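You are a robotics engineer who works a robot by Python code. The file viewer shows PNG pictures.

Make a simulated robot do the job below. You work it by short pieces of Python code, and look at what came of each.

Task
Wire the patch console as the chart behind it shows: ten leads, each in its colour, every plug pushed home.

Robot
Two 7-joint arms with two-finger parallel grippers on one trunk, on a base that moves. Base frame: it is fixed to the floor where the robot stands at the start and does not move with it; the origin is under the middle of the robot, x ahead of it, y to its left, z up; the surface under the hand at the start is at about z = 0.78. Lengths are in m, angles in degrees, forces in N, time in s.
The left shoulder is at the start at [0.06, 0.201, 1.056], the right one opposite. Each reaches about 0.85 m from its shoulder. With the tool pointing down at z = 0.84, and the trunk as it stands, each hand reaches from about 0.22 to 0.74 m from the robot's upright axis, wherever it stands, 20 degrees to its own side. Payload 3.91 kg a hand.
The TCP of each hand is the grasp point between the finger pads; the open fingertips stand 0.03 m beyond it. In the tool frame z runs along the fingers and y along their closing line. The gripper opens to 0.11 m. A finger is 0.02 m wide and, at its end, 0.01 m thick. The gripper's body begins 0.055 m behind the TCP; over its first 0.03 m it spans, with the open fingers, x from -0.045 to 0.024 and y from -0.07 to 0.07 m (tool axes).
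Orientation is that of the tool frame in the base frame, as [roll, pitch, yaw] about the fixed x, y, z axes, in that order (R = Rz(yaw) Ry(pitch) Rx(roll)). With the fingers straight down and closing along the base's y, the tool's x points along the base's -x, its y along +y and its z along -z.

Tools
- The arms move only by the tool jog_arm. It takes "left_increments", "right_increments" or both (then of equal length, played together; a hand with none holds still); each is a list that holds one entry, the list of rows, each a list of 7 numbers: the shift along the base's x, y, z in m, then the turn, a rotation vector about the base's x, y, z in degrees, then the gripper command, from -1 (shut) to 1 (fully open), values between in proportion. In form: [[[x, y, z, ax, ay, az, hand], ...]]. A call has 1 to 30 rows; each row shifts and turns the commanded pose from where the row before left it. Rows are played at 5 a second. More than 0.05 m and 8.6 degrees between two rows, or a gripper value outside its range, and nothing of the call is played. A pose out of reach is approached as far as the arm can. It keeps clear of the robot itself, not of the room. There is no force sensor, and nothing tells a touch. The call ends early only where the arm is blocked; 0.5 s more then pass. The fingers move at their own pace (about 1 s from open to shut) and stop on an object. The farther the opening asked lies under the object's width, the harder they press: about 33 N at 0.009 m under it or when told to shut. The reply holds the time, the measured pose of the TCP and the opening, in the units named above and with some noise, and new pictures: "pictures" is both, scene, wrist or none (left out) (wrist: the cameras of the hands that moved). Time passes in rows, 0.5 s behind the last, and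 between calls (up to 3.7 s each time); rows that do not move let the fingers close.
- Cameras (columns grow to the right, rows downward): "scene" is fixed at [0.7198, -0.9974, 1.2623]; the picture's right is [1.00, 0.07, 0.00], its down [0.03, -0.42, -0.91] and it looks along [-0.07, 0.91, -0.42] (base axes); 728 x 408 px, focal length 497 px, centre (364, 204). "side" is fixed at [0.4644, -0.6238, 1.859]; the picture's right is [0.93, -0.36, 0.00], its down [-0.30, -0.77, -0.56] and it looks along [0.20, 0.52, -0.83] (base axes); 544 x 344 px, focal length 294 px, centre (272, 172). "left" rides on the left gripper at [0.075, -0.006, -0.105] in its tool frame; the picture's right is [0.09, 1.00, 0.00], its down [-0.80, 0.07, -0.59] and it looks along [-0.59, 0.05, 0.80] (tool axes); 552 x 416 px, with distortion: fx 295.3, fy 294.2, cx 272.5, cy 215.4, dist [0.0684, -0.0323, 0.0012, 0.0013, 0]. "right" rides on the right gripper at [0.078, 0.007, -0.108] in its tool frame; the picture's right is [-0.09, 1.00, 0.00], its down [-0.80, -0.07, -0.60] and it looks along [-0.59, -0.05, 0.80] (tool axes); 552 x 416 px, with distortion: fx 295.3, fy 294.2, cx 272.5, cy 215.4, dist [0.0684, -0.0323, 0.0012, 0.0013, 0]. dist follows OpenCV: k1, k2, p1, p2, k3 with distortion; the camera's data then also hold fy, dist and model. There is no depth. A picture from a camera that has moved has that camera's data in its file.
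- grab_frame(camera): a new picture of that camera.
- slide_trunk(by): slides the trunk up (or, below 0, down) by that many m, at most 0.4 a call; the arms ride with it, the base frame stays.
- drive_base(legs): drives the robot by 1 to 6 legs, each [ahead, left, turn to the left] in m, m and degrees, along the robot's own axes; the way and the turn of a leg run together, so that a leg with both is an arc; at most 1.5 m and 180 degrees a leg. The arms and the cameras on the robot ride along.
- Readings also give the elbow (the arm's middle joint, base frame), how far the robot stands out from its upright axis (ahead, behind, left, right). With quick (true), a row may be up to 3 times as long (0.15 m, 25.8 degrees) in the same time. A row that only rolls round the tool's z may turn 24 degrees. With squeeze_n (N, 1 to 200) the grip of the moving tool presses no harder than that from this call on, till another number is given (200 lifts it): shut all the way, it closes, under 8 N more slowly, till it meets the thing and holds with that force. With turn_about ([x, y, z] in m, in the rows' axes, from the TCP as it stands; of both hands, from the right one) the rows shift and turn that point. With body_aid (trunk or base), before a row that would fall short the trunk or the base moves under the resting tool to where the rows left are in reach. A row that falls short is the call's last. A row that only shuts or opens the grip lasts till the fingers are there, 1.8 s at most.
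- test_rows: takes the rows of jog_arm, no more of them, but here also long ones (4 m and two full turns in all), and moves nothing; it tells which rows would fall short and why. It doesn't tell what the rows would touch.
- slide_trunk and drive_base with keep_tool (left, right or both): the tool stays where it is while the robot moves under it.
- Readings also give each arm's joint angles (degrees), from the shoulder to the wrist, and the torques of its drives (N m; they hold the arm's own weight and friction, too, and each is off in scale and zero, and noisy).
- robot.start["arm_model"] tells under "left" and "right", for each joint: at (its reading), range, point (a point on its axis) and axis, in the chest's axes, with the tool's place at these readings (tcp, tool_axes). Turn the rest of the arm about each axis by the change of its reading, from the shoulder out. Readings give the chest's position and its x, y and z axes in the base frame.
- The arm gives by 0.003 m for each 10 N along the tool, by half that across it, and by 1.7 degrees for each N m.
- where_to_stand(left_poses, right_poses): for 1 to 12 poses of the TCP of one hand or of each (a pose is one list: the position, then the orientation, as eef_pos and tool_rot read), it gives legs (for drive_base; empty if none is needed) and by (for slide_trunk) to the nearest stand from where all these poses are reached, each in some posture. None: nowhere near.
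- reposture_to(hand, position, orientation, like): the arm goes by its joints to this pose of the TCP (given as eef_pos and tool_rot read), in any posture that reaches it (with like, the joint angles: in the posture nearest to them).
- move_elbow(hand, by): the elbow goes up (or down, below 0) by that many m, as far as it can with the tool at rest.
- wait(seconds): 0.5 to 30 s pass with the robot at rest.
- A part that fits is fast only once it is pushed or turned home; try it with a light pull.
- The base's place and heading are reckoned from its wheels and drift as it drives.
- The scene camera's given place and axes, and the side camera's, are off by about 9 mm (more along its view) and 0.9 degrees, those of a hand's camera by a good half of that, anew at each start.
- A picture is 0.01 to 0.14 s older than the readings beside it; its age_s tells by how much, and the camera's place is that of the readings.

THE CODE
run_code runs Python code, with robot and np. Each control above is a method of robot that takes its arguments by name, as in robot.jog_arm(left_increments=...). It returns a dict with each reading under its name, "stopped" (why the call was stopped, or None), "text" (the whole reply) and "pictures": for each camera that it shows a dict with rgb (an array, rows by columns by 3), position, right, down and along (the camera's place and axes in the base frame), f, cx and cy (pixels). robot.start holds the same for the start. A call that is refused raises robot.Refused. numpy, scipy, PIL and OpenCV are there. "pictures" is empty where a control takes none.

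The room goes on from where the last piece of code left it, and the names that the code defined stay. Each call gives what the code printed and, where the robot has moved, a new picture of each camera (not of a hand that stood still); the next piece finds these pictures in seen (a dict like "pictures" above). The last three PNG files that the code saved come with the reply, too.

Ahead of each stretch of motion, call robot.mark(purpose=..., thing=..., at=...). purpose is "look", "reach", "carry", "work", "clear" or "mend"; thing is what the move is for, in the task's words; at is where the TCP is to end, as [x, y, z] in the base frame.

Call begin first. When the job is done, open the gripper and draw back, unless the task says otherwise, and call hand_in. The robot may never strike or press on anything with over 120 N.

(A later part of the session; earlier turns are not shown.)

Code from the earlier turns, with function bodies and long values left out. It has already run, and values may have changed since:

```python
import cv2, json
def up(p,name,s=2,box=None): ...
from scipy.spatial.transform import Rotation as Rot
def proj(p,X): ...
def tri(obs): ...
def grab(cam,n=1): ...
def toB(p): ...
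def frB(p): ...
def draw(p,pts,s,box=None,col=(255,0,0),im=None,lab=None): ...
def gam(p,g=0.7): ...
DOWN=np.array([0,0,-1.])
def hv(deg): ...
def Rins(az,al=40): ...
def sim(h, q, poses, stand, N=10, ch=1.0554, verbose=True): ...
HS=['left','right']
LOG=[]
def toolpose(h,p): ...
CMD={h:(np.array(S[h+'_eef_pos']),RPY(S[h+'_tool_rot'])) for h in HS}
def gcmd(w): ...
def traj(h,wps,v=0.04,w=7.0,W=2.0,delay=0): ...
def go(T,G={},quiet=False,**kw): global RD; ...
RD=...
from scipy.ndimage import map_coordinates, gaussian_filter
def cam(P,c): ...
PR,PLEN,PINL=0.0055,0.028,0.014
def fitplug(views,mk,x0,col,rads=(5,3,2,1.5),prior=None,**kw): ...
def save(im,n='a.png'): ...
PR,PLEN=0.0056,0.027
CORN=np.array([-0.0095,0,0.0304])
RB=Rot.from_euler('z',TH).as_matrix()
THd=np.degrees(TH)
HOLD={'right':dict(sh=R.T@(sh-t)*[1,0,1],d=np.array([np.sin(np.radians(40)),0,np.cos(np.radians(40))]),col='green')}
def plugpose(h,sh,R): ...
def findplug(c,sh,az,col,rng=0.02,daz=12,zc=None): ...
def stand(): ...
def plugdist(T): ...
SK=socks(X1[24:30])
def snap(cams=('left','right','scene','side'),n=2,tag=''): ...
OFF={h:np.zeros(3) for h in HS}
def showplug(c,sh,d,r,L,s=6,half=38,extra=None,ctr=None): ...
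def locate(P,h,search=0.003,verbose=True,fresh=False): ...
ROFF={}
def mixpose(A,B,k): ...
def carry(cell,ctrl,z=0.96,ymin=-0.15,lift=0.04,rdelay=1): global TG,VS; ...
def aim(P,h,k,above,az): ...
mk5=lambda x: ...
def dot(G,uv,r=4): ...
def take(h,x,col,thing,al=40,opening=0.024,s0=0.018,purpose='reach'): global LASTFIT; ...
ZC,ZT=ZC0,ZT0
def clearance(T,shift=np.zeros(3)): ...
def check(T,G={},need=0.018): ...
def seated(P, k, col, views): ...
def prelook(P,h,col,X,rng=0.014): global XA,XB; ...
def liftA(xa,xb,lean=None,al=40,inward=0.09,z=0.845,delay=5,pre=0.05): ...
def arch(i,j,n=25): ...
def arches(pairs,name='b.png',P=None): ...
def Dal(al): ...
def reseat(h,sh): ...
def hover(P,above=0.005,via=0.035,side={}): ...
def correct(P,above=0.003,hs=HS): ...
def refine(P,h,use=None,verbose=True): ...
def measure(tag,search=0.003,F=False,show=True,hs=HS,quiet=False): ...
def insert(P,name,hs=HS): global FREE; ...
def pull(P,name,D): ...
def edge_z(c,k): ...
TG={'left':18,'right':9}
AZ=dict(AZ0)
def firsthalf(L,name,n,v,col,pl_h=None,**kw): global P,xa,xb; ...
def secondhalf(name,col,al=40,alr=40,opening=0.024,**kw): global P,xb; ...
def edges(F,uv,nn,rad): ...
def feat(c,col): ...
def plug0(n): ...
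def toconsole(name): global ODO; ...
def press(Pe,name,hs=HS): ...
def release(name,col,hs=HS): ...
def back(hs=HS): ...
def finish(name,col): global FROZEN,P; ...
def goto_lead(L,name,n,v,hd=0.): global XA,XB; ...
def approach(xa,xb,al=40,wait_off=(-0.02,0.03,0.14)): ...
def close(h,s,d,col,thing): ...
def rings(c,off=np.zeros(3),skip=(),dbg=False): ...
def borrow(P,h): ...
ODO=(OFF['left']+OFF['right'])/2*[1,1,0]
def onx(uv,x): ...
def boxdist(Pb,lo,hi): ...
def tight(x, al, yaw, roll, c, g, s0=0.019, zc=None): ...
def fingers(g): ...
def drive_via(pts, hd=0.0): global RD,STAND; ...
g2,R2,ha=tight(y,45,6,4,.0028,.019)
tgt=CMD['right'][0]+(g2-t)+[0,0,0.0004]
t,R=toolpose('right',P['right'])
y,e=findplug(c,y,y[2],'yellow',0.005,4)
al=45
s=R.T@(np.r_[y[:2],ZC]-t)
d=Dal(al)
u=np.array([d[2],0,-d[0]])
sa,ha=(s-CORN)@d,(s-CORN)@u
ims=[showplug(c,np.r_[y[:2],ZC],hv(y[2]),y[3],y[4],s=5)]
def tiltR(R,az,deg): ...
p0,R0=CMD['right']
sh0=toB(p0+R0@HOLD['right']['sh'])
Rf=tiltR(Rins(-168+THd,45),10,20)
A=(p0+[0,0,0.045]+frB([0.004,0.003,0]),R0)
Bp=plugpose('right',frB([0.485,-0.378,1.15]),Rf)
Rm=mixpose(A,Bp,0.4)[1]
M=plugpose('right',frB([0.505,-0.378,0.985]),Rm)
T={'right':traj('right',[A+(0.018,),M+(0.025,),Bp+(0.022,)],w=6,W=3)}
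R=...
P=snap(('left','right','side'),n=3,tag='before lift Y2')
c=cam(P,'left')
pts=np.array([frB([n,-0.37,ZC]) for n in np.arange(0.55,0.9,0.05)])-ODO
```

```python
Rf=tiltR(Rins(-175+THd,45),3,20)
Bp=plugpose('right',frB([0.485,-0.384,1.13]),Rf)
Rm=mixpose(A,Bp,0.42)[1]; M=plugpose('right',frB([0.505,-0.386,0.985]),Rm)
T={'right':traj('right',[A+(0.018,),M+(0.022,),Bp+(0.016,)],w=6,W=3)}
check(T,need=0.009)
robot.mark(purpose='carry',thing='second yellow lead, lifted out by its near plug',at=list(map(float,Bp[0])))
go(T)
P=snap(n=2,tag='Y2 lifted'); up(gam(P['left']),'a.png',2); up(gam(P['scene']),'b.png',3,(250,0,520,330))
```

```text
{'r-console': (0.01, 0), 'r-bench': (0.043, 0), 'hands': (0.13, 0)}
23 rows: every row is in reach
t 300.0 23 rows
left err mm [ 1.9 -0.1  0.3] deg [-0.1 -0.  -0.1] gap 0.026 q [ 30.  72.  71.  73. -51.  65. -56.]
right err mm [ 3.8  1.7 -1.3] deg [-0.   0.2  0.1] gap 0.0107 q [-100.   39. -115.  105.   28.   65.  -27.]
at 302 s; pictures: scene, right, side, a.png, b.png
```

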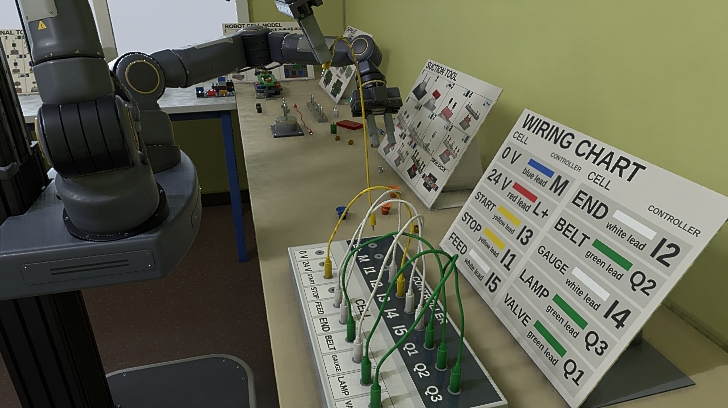

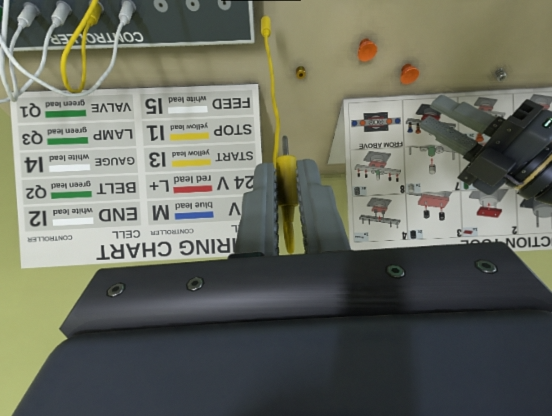

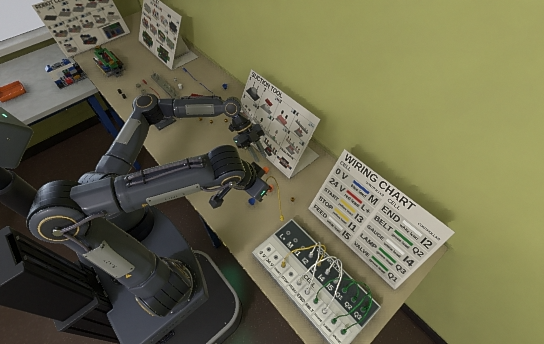

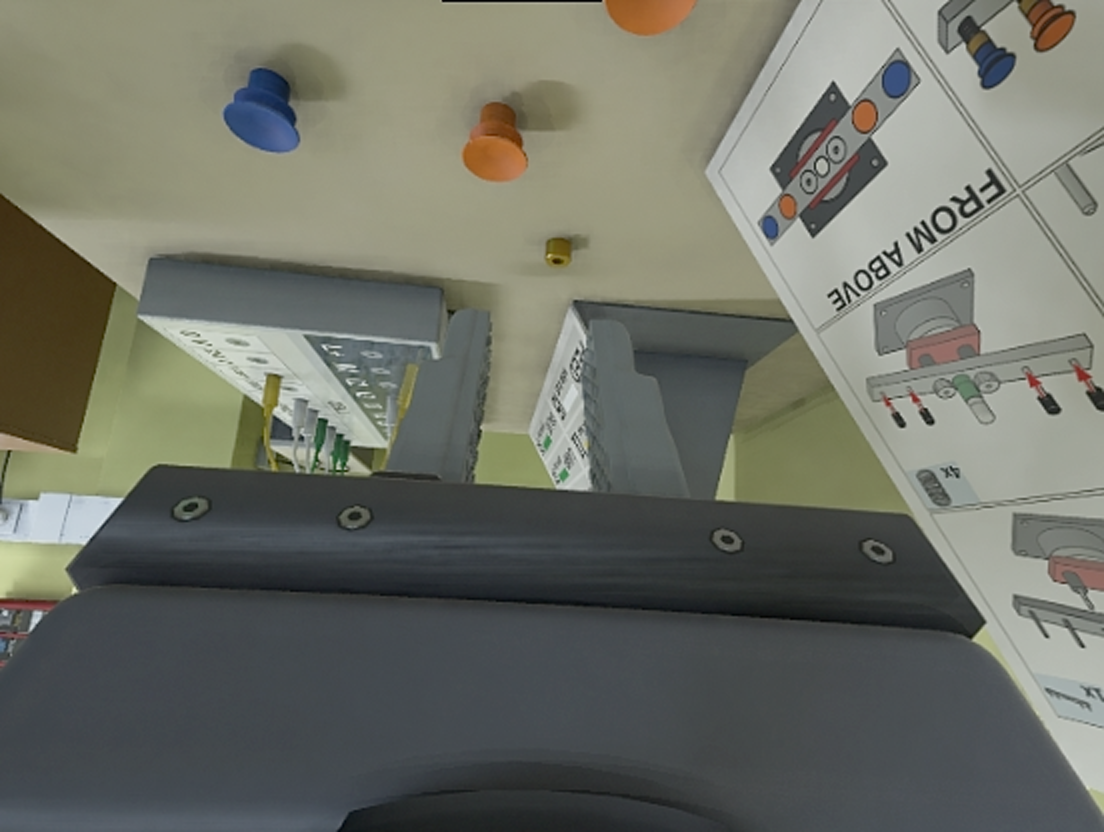

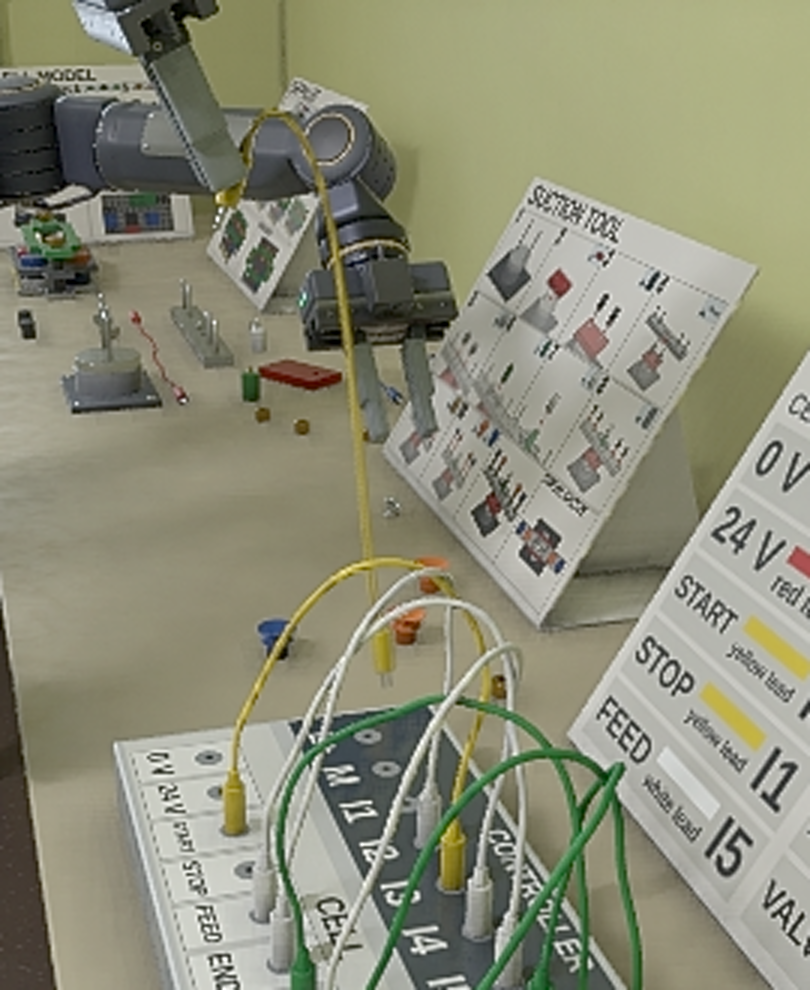

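```python
def yel(p,box):
    F=feat(p,'yellow')[box[1]:box[3],box[0]:box[2]]; F=gaussian_filter(F,1.5); i=np.unravel_index(F.argmax(),F.shape)
    w=np.clip(F-0.7*F.max(),0,None); yy,xx=np.mgrid[:F.shape[0],:F.shape[1]]; w[np.hypot(yy-i[0],xx-i[1])>10]=0
    return np.array([(w*xx).sum()/w.sum()+box[0],(w*yy).sum()/w.sum()+box[1]])
for i in range(12):
    r=robot.grab_frame(camera='right'); p=r['pictures']['right']; print(r.get('time'),yel(p,(235,0,295,55)).round(1))
```

```text
None [266.6  10.7]
None [266.6  10.7]
None [266.6  10.7]
None [266.6  10.6]
None [266.6  10.7]
None [266.6  10.6]
None [266.6  10.6]
None [266.6  10.6]
None [266.6  10.6]
None [266.6  10.7]
None [266.6  10.7]
None [266.6  10.7]
at 304 s; pictures: none, as the robot has not moved
```

```python
def watch():
    P=snap(('right','scene','left'),n=2,tag='watch'); 
    print('right px',yel(P['right'],(235,0,295,55)).round(1)); return P
P=watch(); up(gam(P['scene']),'b.png',5,(330,170,430,260))
```

```text
right px [266.6  10.6]
at 304 s; pictures: b.png
```

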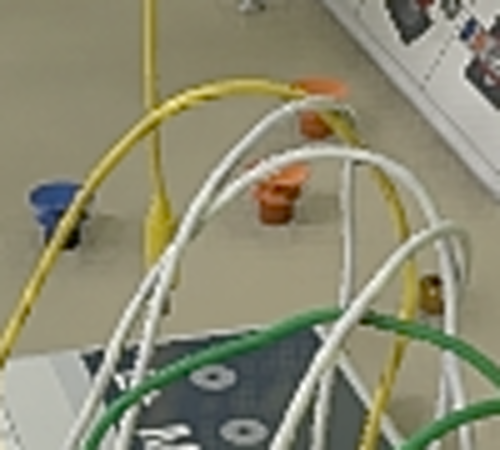

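```python
P=watch()
```

```text
right px [266.6  10.7]
at 304 s; pictures: none, as the robot has not moved
```

```python
P=watch()
```

```text
right px [266.6  10.7]
at 304 s; pictures: none, as the robot has not moved
```

```python
P=watch()
```

```text
right px [266.6  10.6]
at 304 s; pictures: none, as the robot has not moved
```

```python
TR=[]
for i in range(5):
    r=robot.wait(seconds=0.5); p=grab('right'); s_=grab('scene'); l_=grab('left'); TR.append((r['time'],p,s_,l_)); print(r['time'],yel(p,(235,0,295,55)).round(1))
save([cv2.resize(gam(t[2])['rgb'][180:250,340:395],None,fx=4,fy=4,interpolation=cv2.INTER_CUBIC) for t in TR],'b.png')
```

```text
304.8 [266.8   9.1]
305.3 [266.8   9.3]
305.8 [266.8   9.2]
306.3 [266.8   9.3]
306.8 [266.8   9.2]
at 307 s; pictures: scene, side, b.png
```

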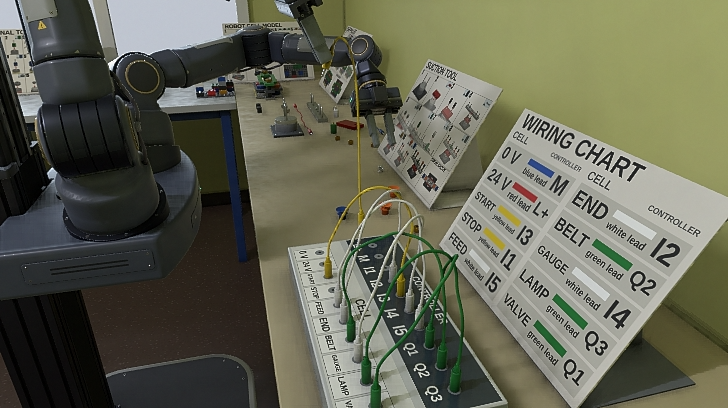

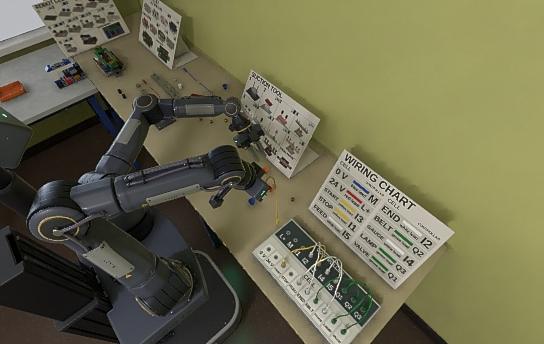

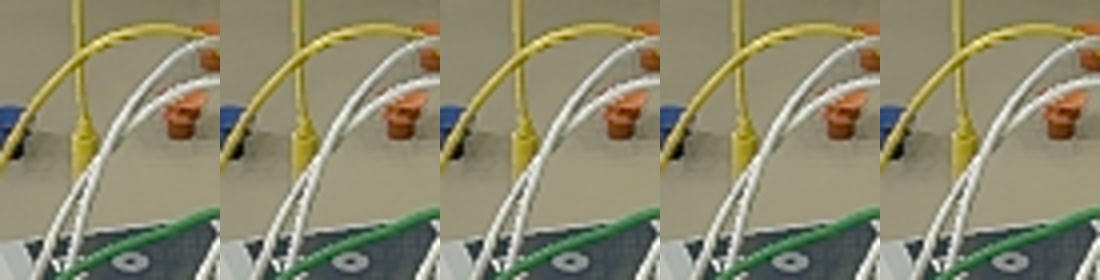

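```python
P=snap(n=4,tag='hanging')
def crop(p,box,s): return cv2.resize(gam(p)['rgb'][box[1]:box[3],box[0]:box[2]],None,fx=s,fy=s,interpolation=cv2.INTER_CUBIC)
save([crop(P['scene'],(340,190,390,240),10),crop(P['left'],(150,120,250,220),5),crop(P['right'],(240,0,290,50),10),crop(P['side'],(255,195,305,245),10)],'a.png')
```

```text
at 307 s; pictures: a.png
```

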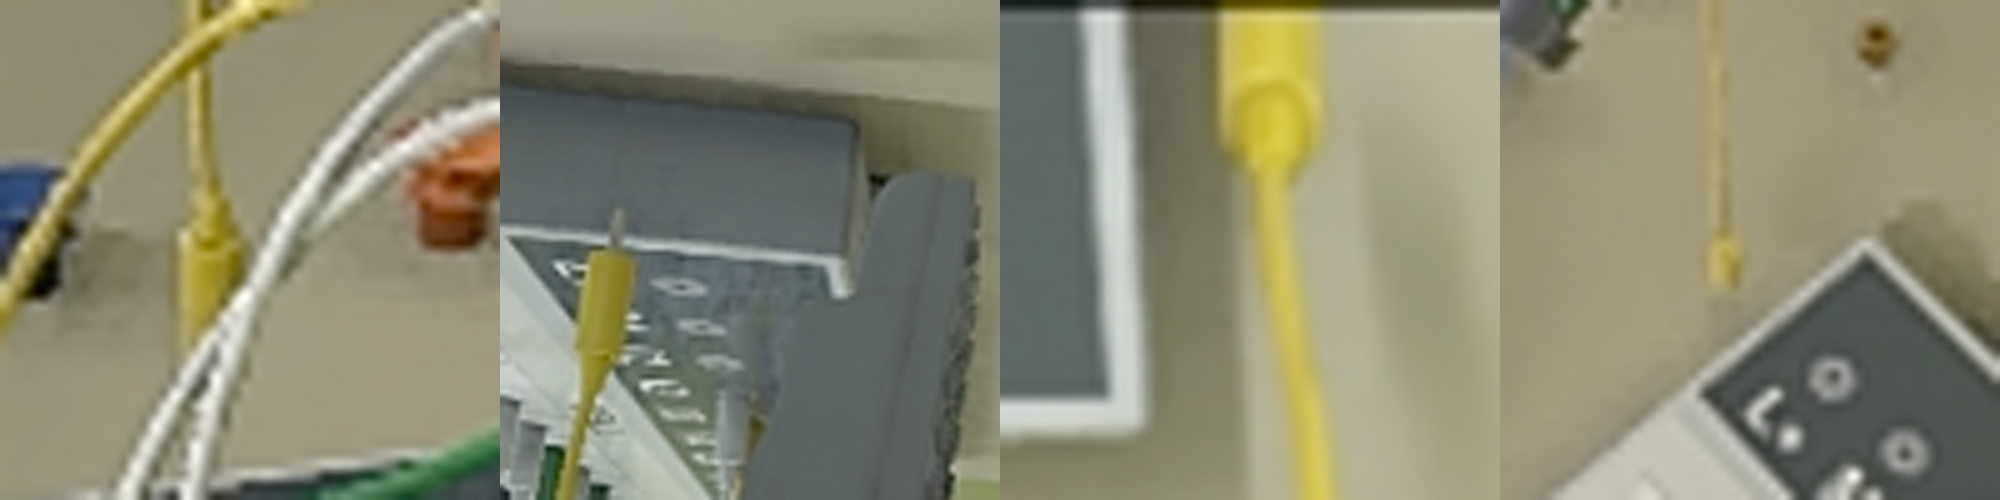

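```python
C={k:cam(P,k) for k in ('scene','left','right','side')}
obs={'scene':(340+21.3-.5,190+24.0-.5),'left':(150+(597-500)/5-.5,120+352/5-.5),'right':(240+27.2-.5,12.5-.5)}
X,res=tri([(C[k],np.array(obs[k])) for k in obs]); print(toB(X),res)
X2,res=tri([(C[k],np.array(obs[k])) for k in ('left','right')]); print(toB(X2),res)
def mkv(x):
    d=frB([x[3],x[4],-1.]); return x[:3],d/np.linalg.norm(d),PR,PLEN
x,e,M=fitplug([C['left'],C['right']],mkv,np.r_[X2-[0,0,PLEN],0,0],'yellow',rads=(3,2,1.5),prior=lambda x:x[3:]/0.05)
print(toB(x[:3]),np.degrees(x[3:]),e)
save([showplug(C[k],*mkv(x),s=6,half=30) for k in C]); XH=x
```

```text
[ 0.5469 -0.3844  0.8634] [array([-0. , -0.6]), array([ 0.8, -0.3]), array([-0.4, -1.2])]
[ 0.5468 -0.3837  0.8645] [array([0.5, 0.3]), array([ 0.2, -0.8])]
[ 0.5467 -0.3828  0.8374] [0.5276 1.46  ] 0.15521283472516262
at 307 s; pictures: a.png
```

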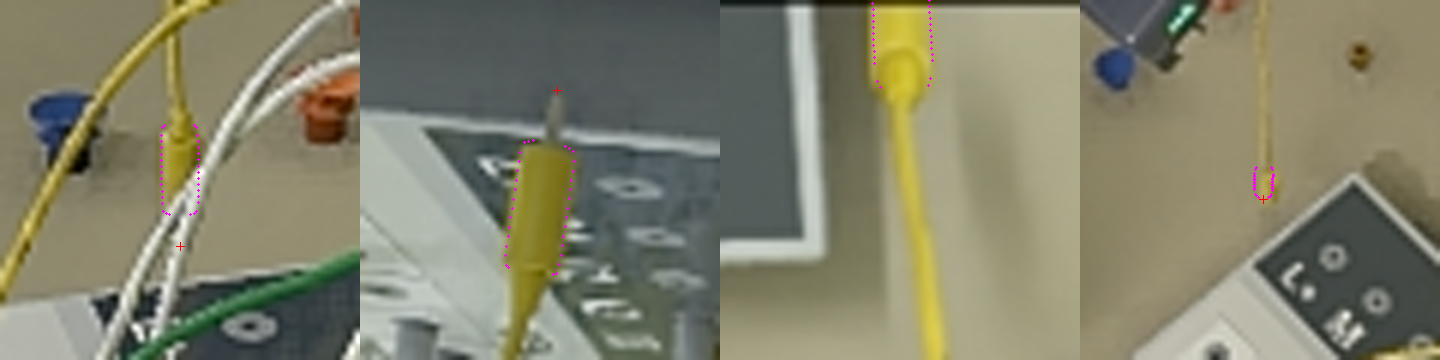

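```python
SEAT=np.array([0.0064,0,0.0395])
def airpose(x,az,al=40):
    sh,d,_,_=mkv(x); R=Rins(az+THd,al); R=Rot.from_rotvec(np.cross(DOWN,d)*0.7).as_matrix()@R
    return sh-R@SEAT,R
gp,gR=airpose(XH,92); u=hv(92+THd)
T={'left':traj('left',[(gp+u*0.06+[0,0,0.008],gR,0.03),(gp+u*0.028,gR,0.018)])}
assert check(T,need=0.015)
robot.mark(purpose='reach',thing='hanging plug of the second yellow lead',at=list(map(float,gp)))
go(T,{'left':gcmd(0.03)})
P=snap(n=3,tag='before hanging plug'); C={k:cam(P,k) for k in ('scene','left','right','side')}
def fithang(C,x0,col,use=('left','right'),rads=(6,4,3,2,1.5)):
    x,e,M=fitplug([C[k] for k in use],mkv,x0,col,rads=rads,prior=lambda x:x[3:]/0.04); print('hang',toB(x[:3]),np.degrees(x[3:]).round(1),round(e,2)); return x,e
x,e=fithang(C,XH,'yellow'); x1,e1=fithang(C,x,'yellow',('left',),(2,1.5))
save([showplug(C[k],*mkv(x),s=5,half=40) for k in ('left','right','scene')])
```

```text
{'hands': (0.151, 11)}
11 rows: every row is in reach
t 309.3 11 rows
left err mm [ 2.6 -2.2  0.5] deg [-0.1 -0.2  0.1] gap 0.03 q [ 10.  76.  56.  90. -67.  38. -23.]
right err mm [ 3.8  0.1 -0.9] deg [-0.   0.2  0.1] gap 0.0107 q [ -99.   40. -115.  105.   28.   65.  -27.]
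hang [ 0.545  -0.3812  0.8355] [1.  1.3] 0.12
hang [ 0.545  -0.3807  0.8358] [1.2 0.5] 0.1
at 309 s; pictures: scene, left, side, a.png
```

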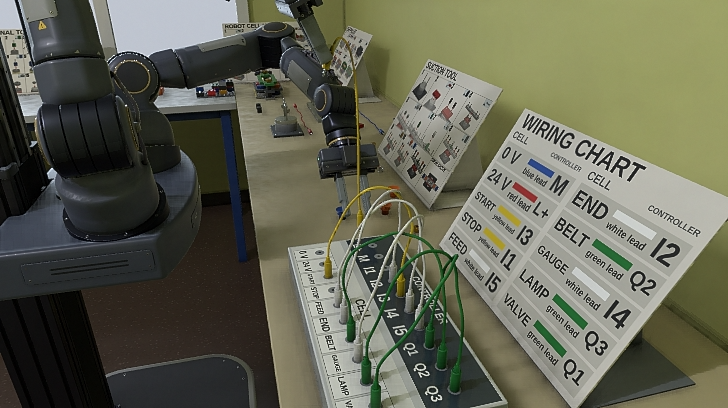

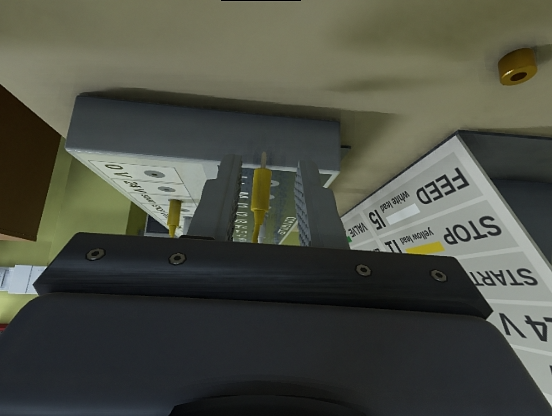

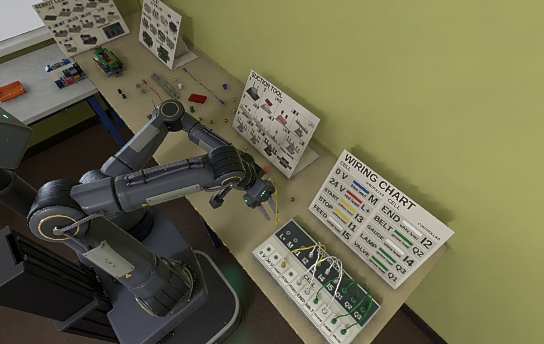

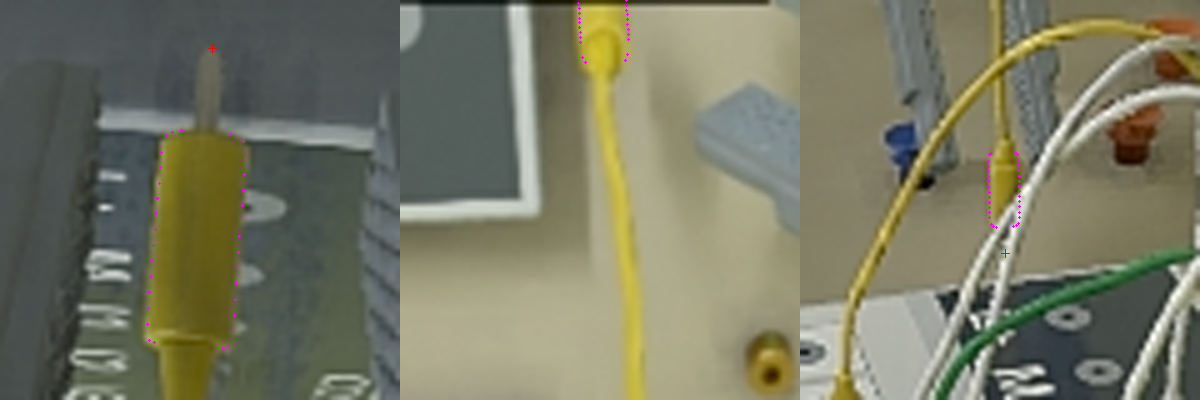

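```python
XH=(x+x1)/2; gp,gR=airpose(XH,92); t,R=toolpose('left',P['left'])
tgt=CMD['left'][0]+(gp-t); Rt=gR@R.T@CMD['left'][1]
robot.mark(purpose='reach',thing='hanging plug of the second yellow lead',at=list(map(float,tgt)))
go({'left':traj('left',[(tgt,Rt,0.012)])},{'left':gcmd(0.024)},quiet=True)
P=snap(n=3,tag='at hanging plug'); C={k:cam(P,k) for k in ('scene','left','right','side')}
x,e=fithang(C,XH,'yellow',rads=(4,3,2,1.5)); x1,e1=fithang(C,x,'yellow',('left',),(2,1.5))
t,R=toolpose('left',P['left']); d=Dal(40); u_=np.array([d[2],0,-d[0]])
for y in (x,x1):
    s=R.T@(y[:3]-t); print('ahead %.1f above %.1f side %.1f'%((s-CORN)@d*1e3,(s-CORN)@u_*1e3,s[1]*1e3),R.T@mkv(y)[1])
cor=np.array([[sx*0.0097,sy*0.012,0.030] for sx in(1,-1) for sy in(1,-1)])@R.T+t
save([showplug(C[k],*mkv(x),s=5,half=40,extra=cor) for k in ('left','right','scene')])
```

```text
hang [ 0.5452 -0.3814  0.834 ] [0.5 0.8] 0.12
hang [ 0.5452 -0.3804  0.8346] [ 0.8 -0.9] 0.08
ahead 18.1 above 4.3 side 0.5 [ 0.6424 -0.0025  0.7663]
ahead 17.6 above 5.3 side 0.5 [0.6188 0.0012 0.7856]
at 311 s; pictures: scene, left, side, a.png
```

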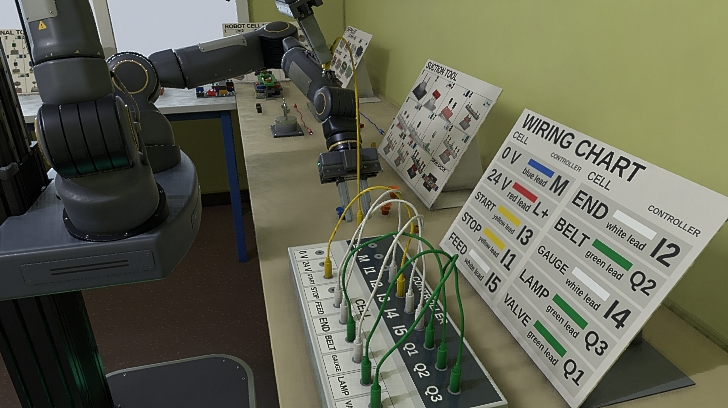

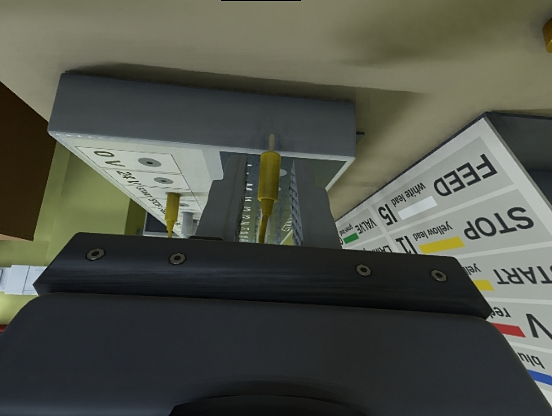

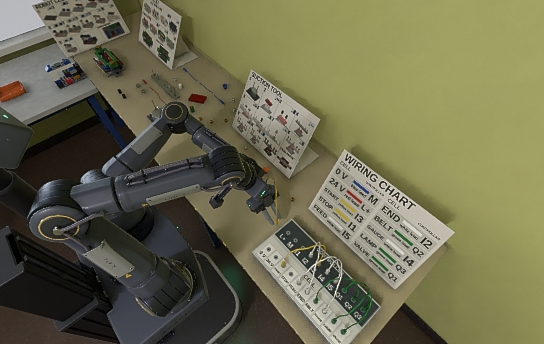

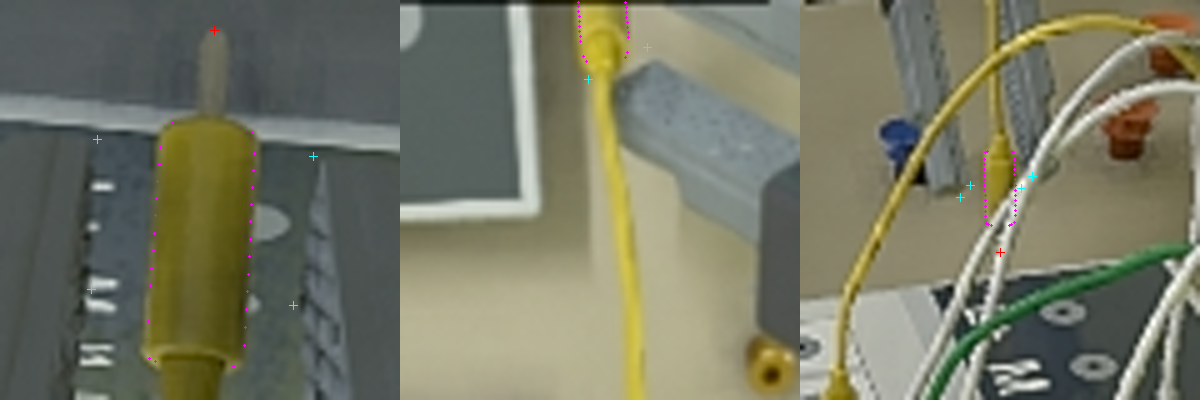

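```python
P=snap(n=6,tag='at hanging plug 2'); C={k:cam(P,k) for k in ('scene','left','right','side')}
t,R=toolpose('left',P['left']); g=RD['left_finger_gap']; print(g,CORN)
def fingerlines(t,R,g):
    L=[]
    for sy in(1,-1):
        for y in (g/2,g/2+0.010):
            L.append(np.array([[-.0097,sy*y,-0.03],[-.0097,sy*y,0.030],[.0097,sy*y,0.030],[.0097,sy*y,-0.03]])@R.T+t)
    return L
def drawl(c,L,s,box,im=None,col=(0,255,255)):
    if im is None: im=draw(gam(c,.8),[],s,box)
    for l in L:
        pts=np.concatenate([np.linspace(l[i],l[i+1],8) for i in range(len(l)-1)]); uv=(proj(c,pts)-box[:2]+.5)*s-.5
        cv2.polylines(im,[uv.round().astype(np.int32)],False,col,1)
    return im
L=fingerlines(t,R,g); ax=[np.array([x[:3],x[:3]-mkv(x)[1]*0.04])]
a=drawl(C['right'],L,12,(250,0,320,60)); a=drawl(C['right'],ax,12,(250,0,320,60),a,(255,0,255))
b=drawl(C['scene'],L,12,(335,170,395,230)); b=drawl(C['scene'],ax,12,(335,170,395,230),b,(255,0,255))
save([a,b])
o=OFF['right'].copy(),ROFF['right'].copy(); locate(P,'right',0.008,fresh=True); OFF['right'],ROFF['right']=o
```

```text
0.0243 [-0.0095  0.      0.0304]
right no sockets
at 311 s; pictures: a.png
```

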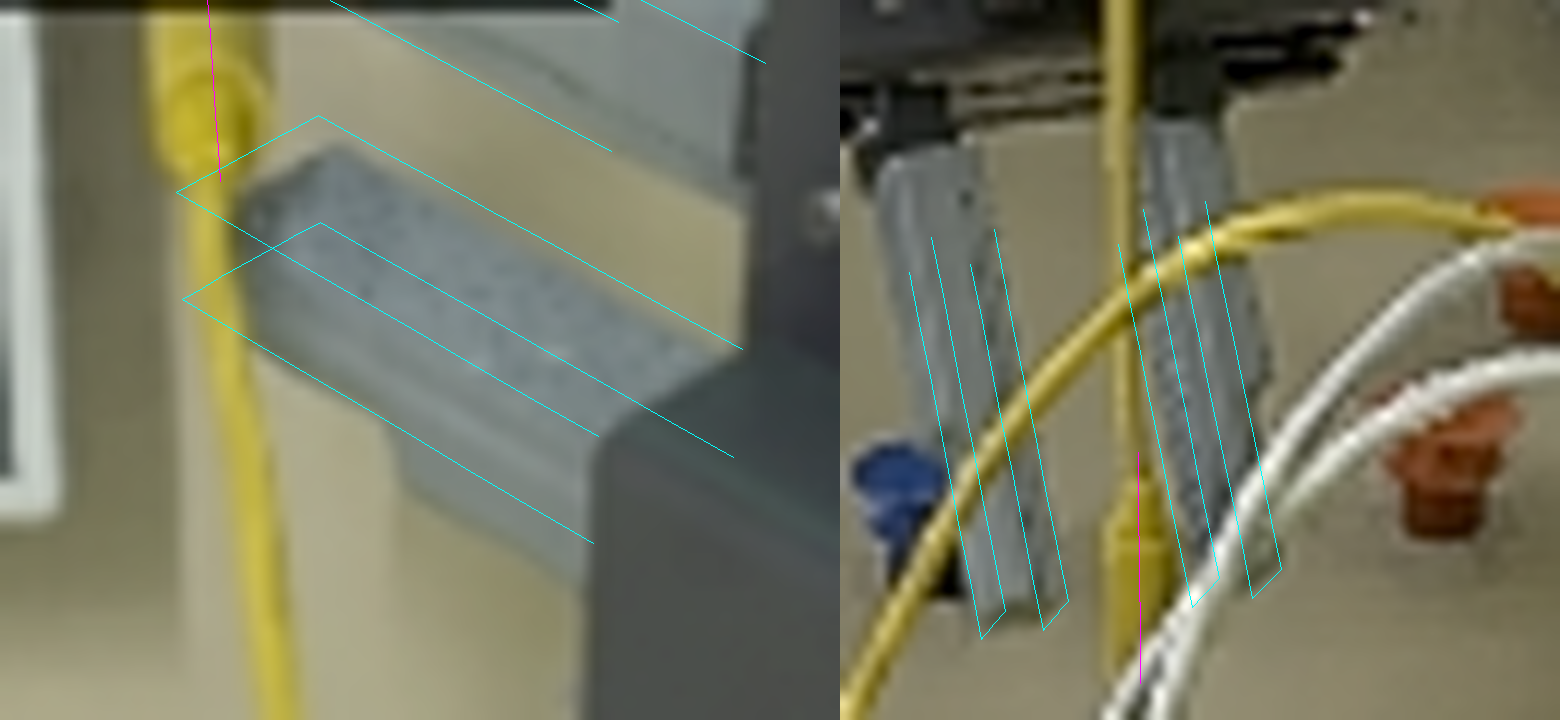

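```python
p,Rc=CMD['left']
go({'left':traj('left',[(p-u*0.0036,Rc,0.004)],W=1)},quiet=True)
P=snap(n=3,tag='at hanging plug 3'); C={k:cam(P,k) for k in ('scene','left','right','side')}
x,e=fithang(C,x,'yellow',rads=(3,2,1.5)); x1,e1=fithang(C,x,'yellow',('left',),(2,1.5))
t,R=toolpose('left',P['left'])
for y in (x,x1):
    s=R.T@(y[:3]-t); print('ahead %.1f above %.1f side %.1f'%((s-CORN)@d*1e3,(s-CORN)@u_*1e3,s[1]*1e3),R.T@mkv(y)[1])
s=R.T@(x[:3]-t); s=s-u_*0.0015
a=drawl(C['right'],fingerlines(t,R,g),8,(250,0,320,50))
if 0.0045<(s-CORN)@u_<0.0085 and 0.015<(s-CORN)@d<0.0205:
    im=close('left',s,d,'yellow','hanging plug Y2'); HOLD['left']['al']=40
    P=snap(n=3,tag='closed hang'); t,R=toolpose('left',P['left'])
    save([a,drawl(cam(P,'right'),fingerlines(t,R,0.011),8,(250,0,320,50)),cv2.resize(im,(400,400))])
else: save(a)
```

```text
hang [ 0.5453 -0.3816  0.8364] [0.9 0.4] 0.11
hang [ 0.5453 -0.3811  0.837 ] [ 1.  -1.9] 0.09
ahead 18.5 above 9.0 side 1.1 [0.6373 0.0018 0.7706]
ahead 18.0 above 9.6 side 1.1 [0.606  0.0028 0.7954]
gap 0.0101
left seat mm [ 9.   0.  39.5] change [ 0.9  0.  -0.2] tilt [ 0.6 -0.3] pts [34] rms 0.19
at 312 s; pictures: scene, left, side, a.png
```

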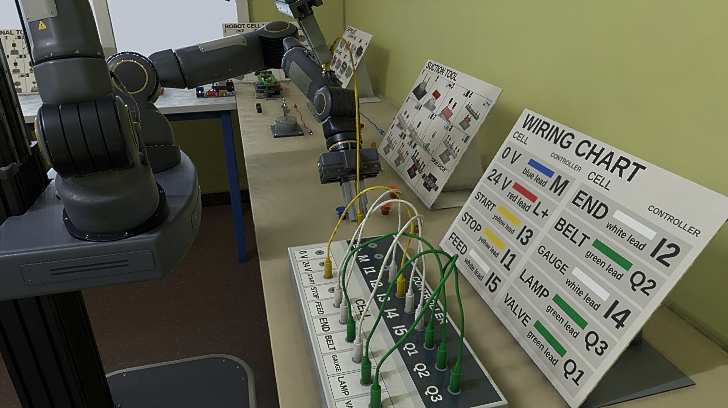

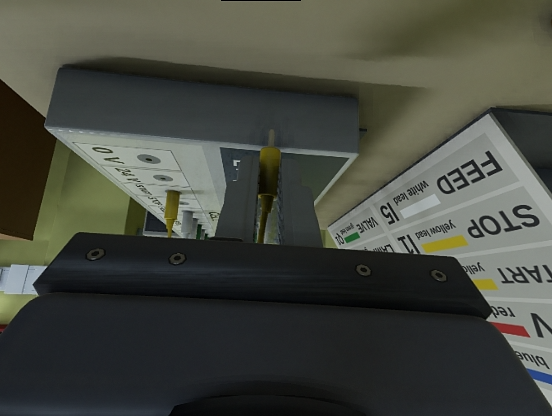

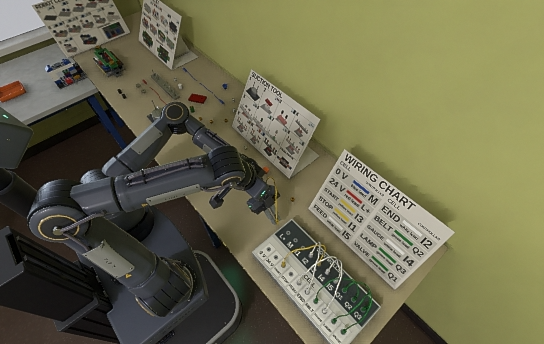

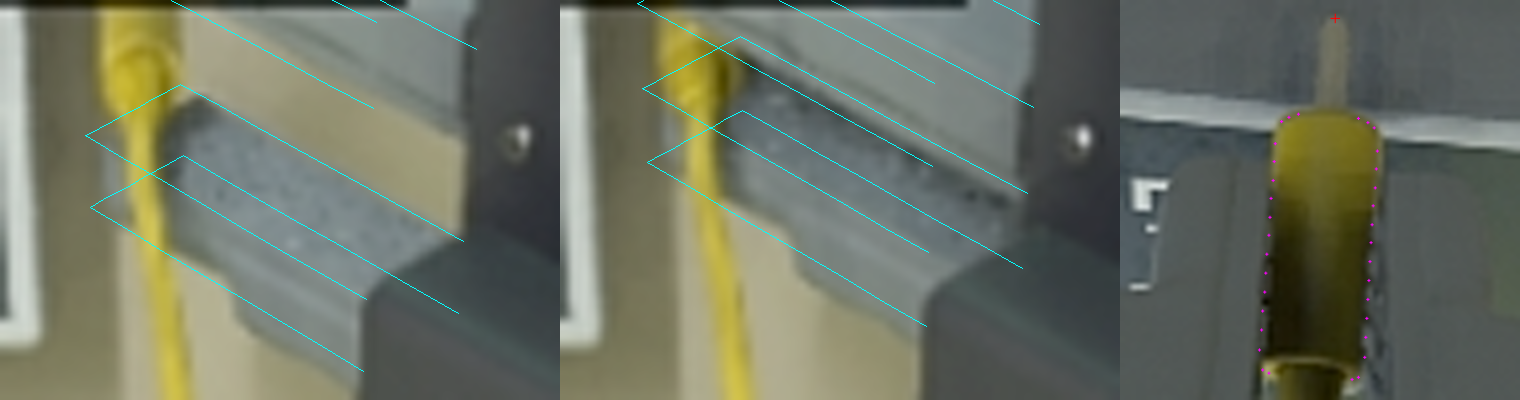

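```python
print([ (p['tag'][:22],p['rd']['left_finger_gap'],p['rd']['right_finger_gap']) for p in LOG if p['tag'].startswith('at console')])
T=carry(3,2,z=1.04,ymin=-0.17,lift=0.05,rdelay=3)
ok=check(T); plugdist(T); print(VS,TG)
assert ok
NAME='yellow lead STOP to I1'
robot.mark(purpose='carry',thing=NAME,at=list(map(float,T['left'][-1][0])))
go(T)
P=snap(n=2,tag='Y2 raised'); up(gam(P['scene']),'b.png',3,(250,0,520,330))
```

```text
[('at console G1', 0.0107, 0.0105), ('at console second gree', 0.0106, 0.0104), ('at console third green', 0.0106, 0.0106), ('at console first white', 0.0106, 0.0106), ('at console second whit', 0.0104, 0.0107), ('at console first yello', 0.0101, 0.0105), ('at console third white', 0.0101, 0.0107)]
{'hands': (0.06, 8)}
12 rows: every row is in reach
cable span [0.3  0.29 0.28 0.26 0.23 0.2  0.17 0.15 0.13 0.12 0.12 0.12 0.12]
-0.38664492909936987 {'left': 12, 'right': 3}
t 315.2 12 rows
left err mm [ 2.8  1.9 -0.8] deg [-0.3 -0.2 -0.2] gap 0.0101 q [  6.  68.  72.  57. -48.  72. -44.]
right err mm [ 0.9 -0.5  0.6] deg [-0.1  0.  -0.2] gap 0.0107 q [-90.  18. -90. 124.  39.  16. -52.]
at 315 s; pictures: scene, right, left, side, b.png
```

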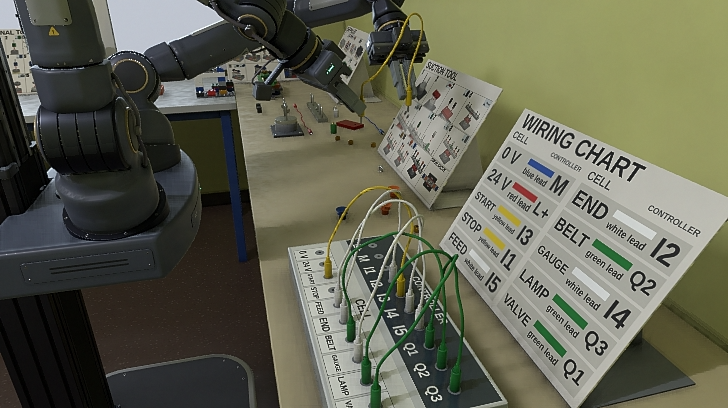

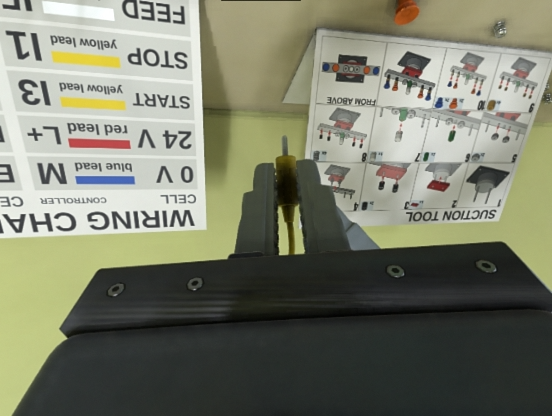

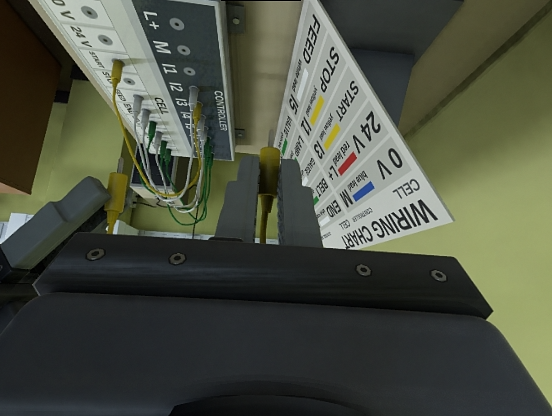

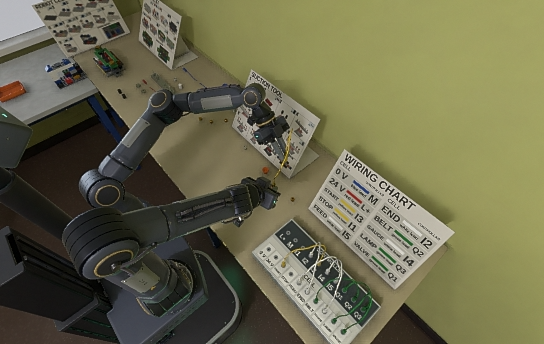

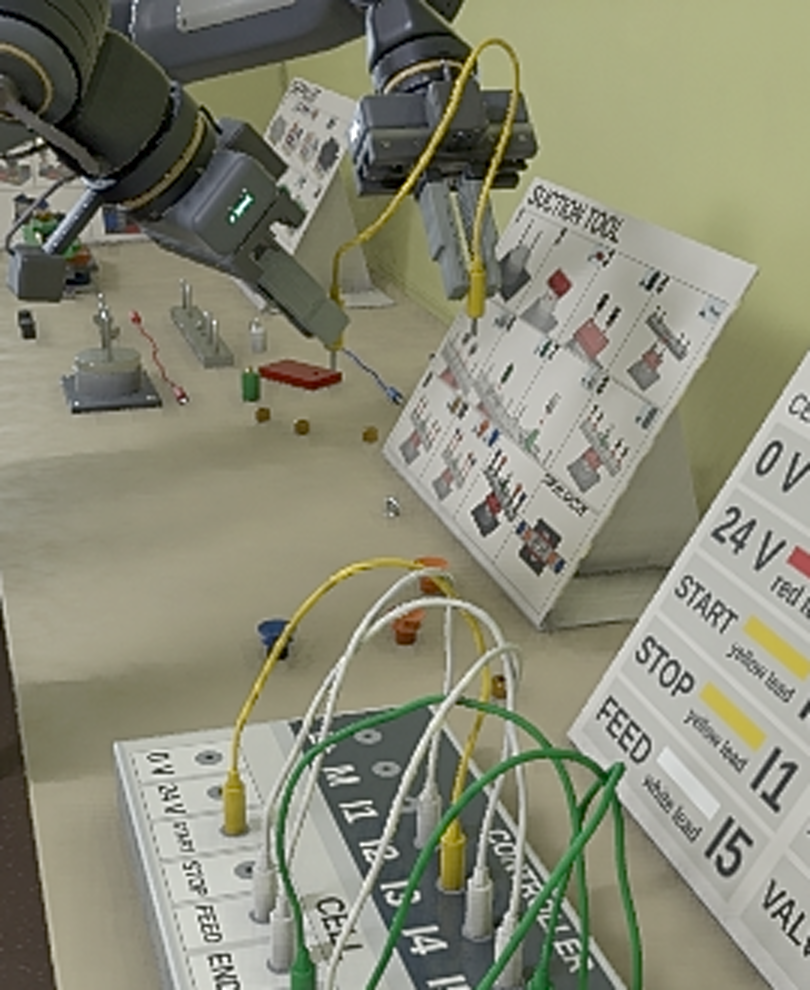

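```python
P=toconsole(NAME)
T=hover(P,0.007,side={'left':(0.003,0.03,0),'right':(-0.035,0,0)})
check(T); plugdist(T)
for h in HS: print(h,[toB(p+R@(HOLD[h]['sh']+HOLD[h]['d']*PINL)+OFF[h]-SK[TG[h]]).round(3).tolist() for p,R in T[h][::2]])
up(gam(P['scene']),'b.png',3,(250,60,520,390))
```

```text
leg [-0.107 -0.185  0.   ] t 317.2 stopped None at [-0.0333 -0.3859  0.    ] 0.03
left err mm [-5.7  1.  -2. ] deg [-0.1 -0.2 -0.4] gap 0.0101 q [  6.  68.  72.  57. -48.  72. -44.]
right err mm [-8.1 -0.3  1.6] deg [-0.1 -0.2 -0.2] gap 0.0107 q [-90.  18. -90. 124.  39.  16. -52.]
left [5, 6, 14] rms px 0.06 shift mm [-0.7 -2.8  1. ] deg [-0.02 -0.04 -0.69] sd [1.4 0.9 1.2]
right no sockets
left tip [ -0.2  37.4 198.8]
right tip [-14.6  17.9 201.4]
{'hands': (0.081, 10), 'r-arches': (0.005, 10), 'l-arches': (0.042, 11)}
11 rows: every row is in reach
cable span [0.13 0.13 0.14 0.15 0.15 0.15 0.15 0.14 0.12 0.11 0.11 0.11]
left [[0.001, 0.037, 0.199], [0.004, 0.031, 0.171], [0.004, 0.029, 0.112], [0.004, 0.023, 0.056], [0.002, 0.002, 0.019], [0.001, -0.001, 0.007]]
right [[-0.013, 0.018, 0.201], [-0.026, 0.006, 0.181], [-0.033, -0.0, 0.128], [-0.032, -0.0, 0.073], [-0.01, -0.0, 0.032], [0.002, -0.0, 0.009]]
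at 317 s; pictures: scene, right, left, side, b.png
```

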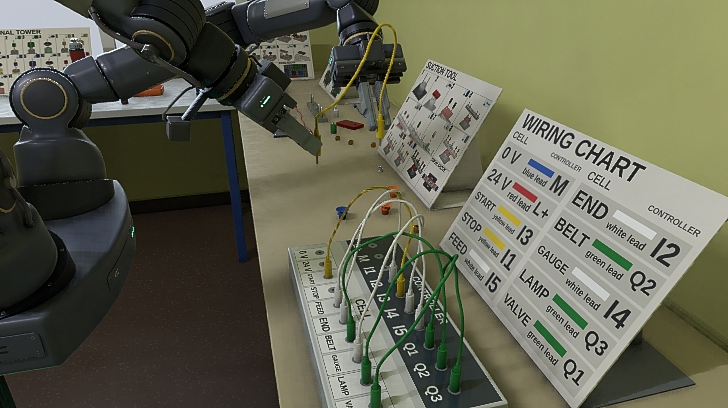

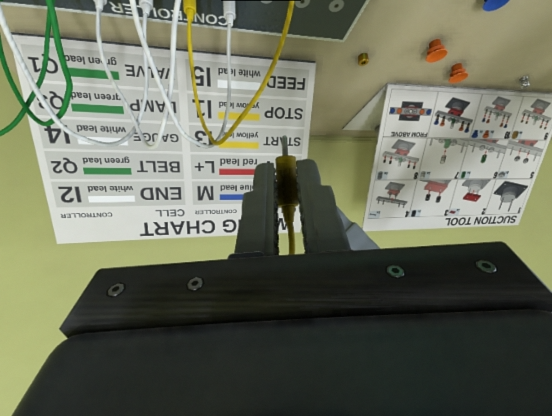

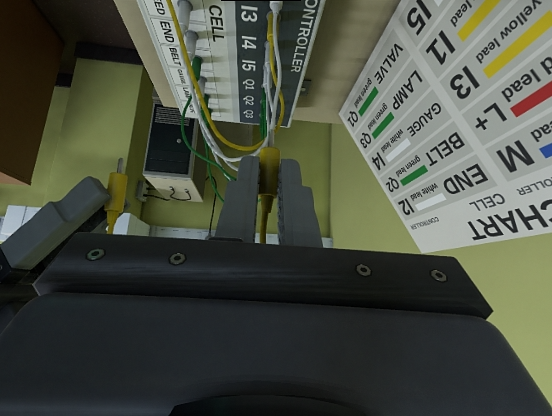

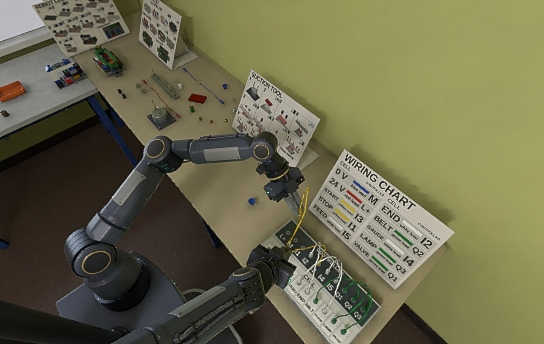

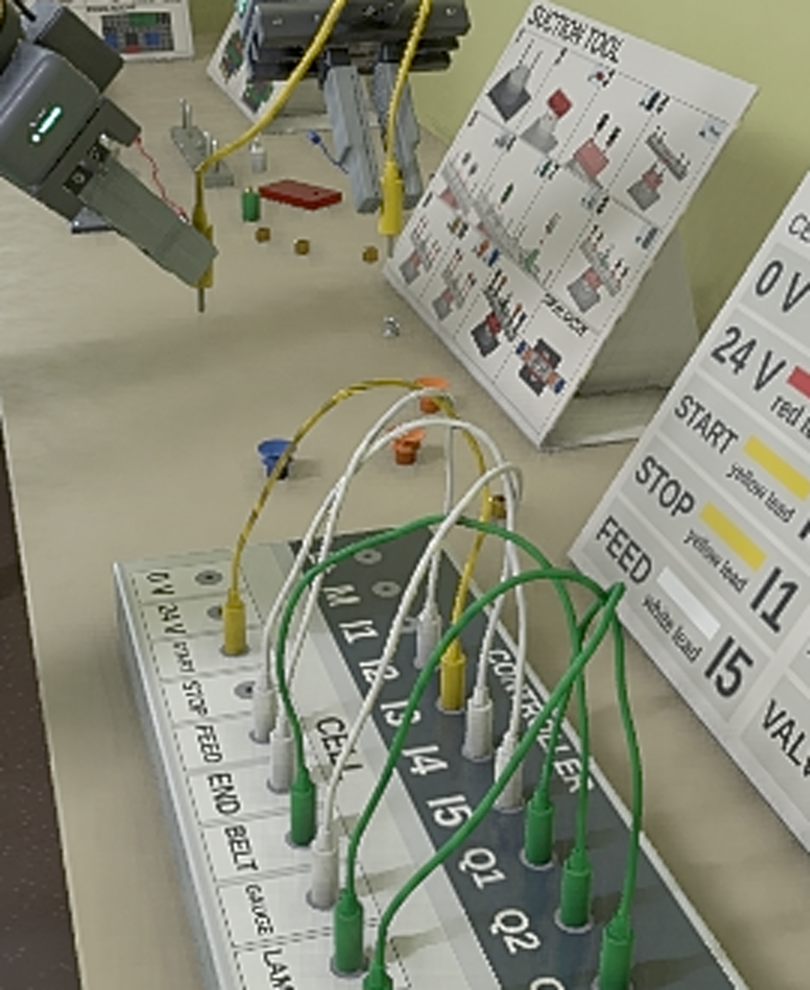

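```python
for az in (-163,-168,-173):
    AZ['right']=az; T=hover(P,0.007,side={'left':(0.003,0.03,0),'right':(-0.035,0,0)}); print(az); check(T)
    home=aim(P,'right',3,-0.014,az); clearance({'right':[home]})
    q=sim('right',np.array(RD['right_joint angles'],float),[(toB(p),RB.T@R) for p,R in (T['right'][6],home)],(*toB(stand()[0])[:2],stand()[1]-THd))
```

```text
-163
{'hands': (0.081, 10), 'r-arches': (0.005, 10), 'l-arches': (0.042, 11)}
11 rows: every row is in reach
{'r-arches': (0.005, 0), 'hands': (0.18, 0)}
right [ 0.403 -0.566  0.946] [  9.  18.   9. 136.  14. -17. -43.] step 22 err 0.0002 min j6 2 elbow [ 0.13 -0.71  1.35]
right [ 0.436 -0.566  0.859] [ 17.  39.  10. 130.   4. -30. -41.] step 2 err 0.0002 min j6 19 elbow [ 0.23 -0.74  1.28]
-168
{'hands': (0.079, 10), 'r-arches': (0.006, 10), 'l-arches': (0.042, 11)}
11 rows: every row is in reach
{'r-arches': (0.006, 0), 'hands': (0.178, 0)}
right [ 0.402 -0.564  0.946] [ -7.  19.  -6. 137.  16. -20. -37.] step 17 err 0.0002 min j6 1 elbow [ 0.13 -0.69  1.36]
right [ 0.436 -0.564  0.859] [  4.  39.  -1. 130.   4. -34. -30.] step 2 err 0.0002 min j6 22 elbow [ 0.24 -0.69  1.3 ]
-173
{'hands': (0.077, 11), 'r-arches': (0.007, 11), 'l-arches': (0.042, 11)}
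11 rows: every row is in reach
{'r-arches': (0.008, 0), 'hands': (0.175, 0)}
right [ 0.402 -0.562  0.947] [-21.  20. -17. 138.  22. -22. -34.] step 13 err 0.0002 min j6 0 elbow [ 0.13 -0.66  1.37]
right [ 0.435 -0.562  0.859] [ -6.  41.  -9. 131.   7. -36. -23.] step 3 err 0.0 min j6 24 elbow [ 0.24 -0.65  1.3 ]
at 317 s; pictures: scene, side
```

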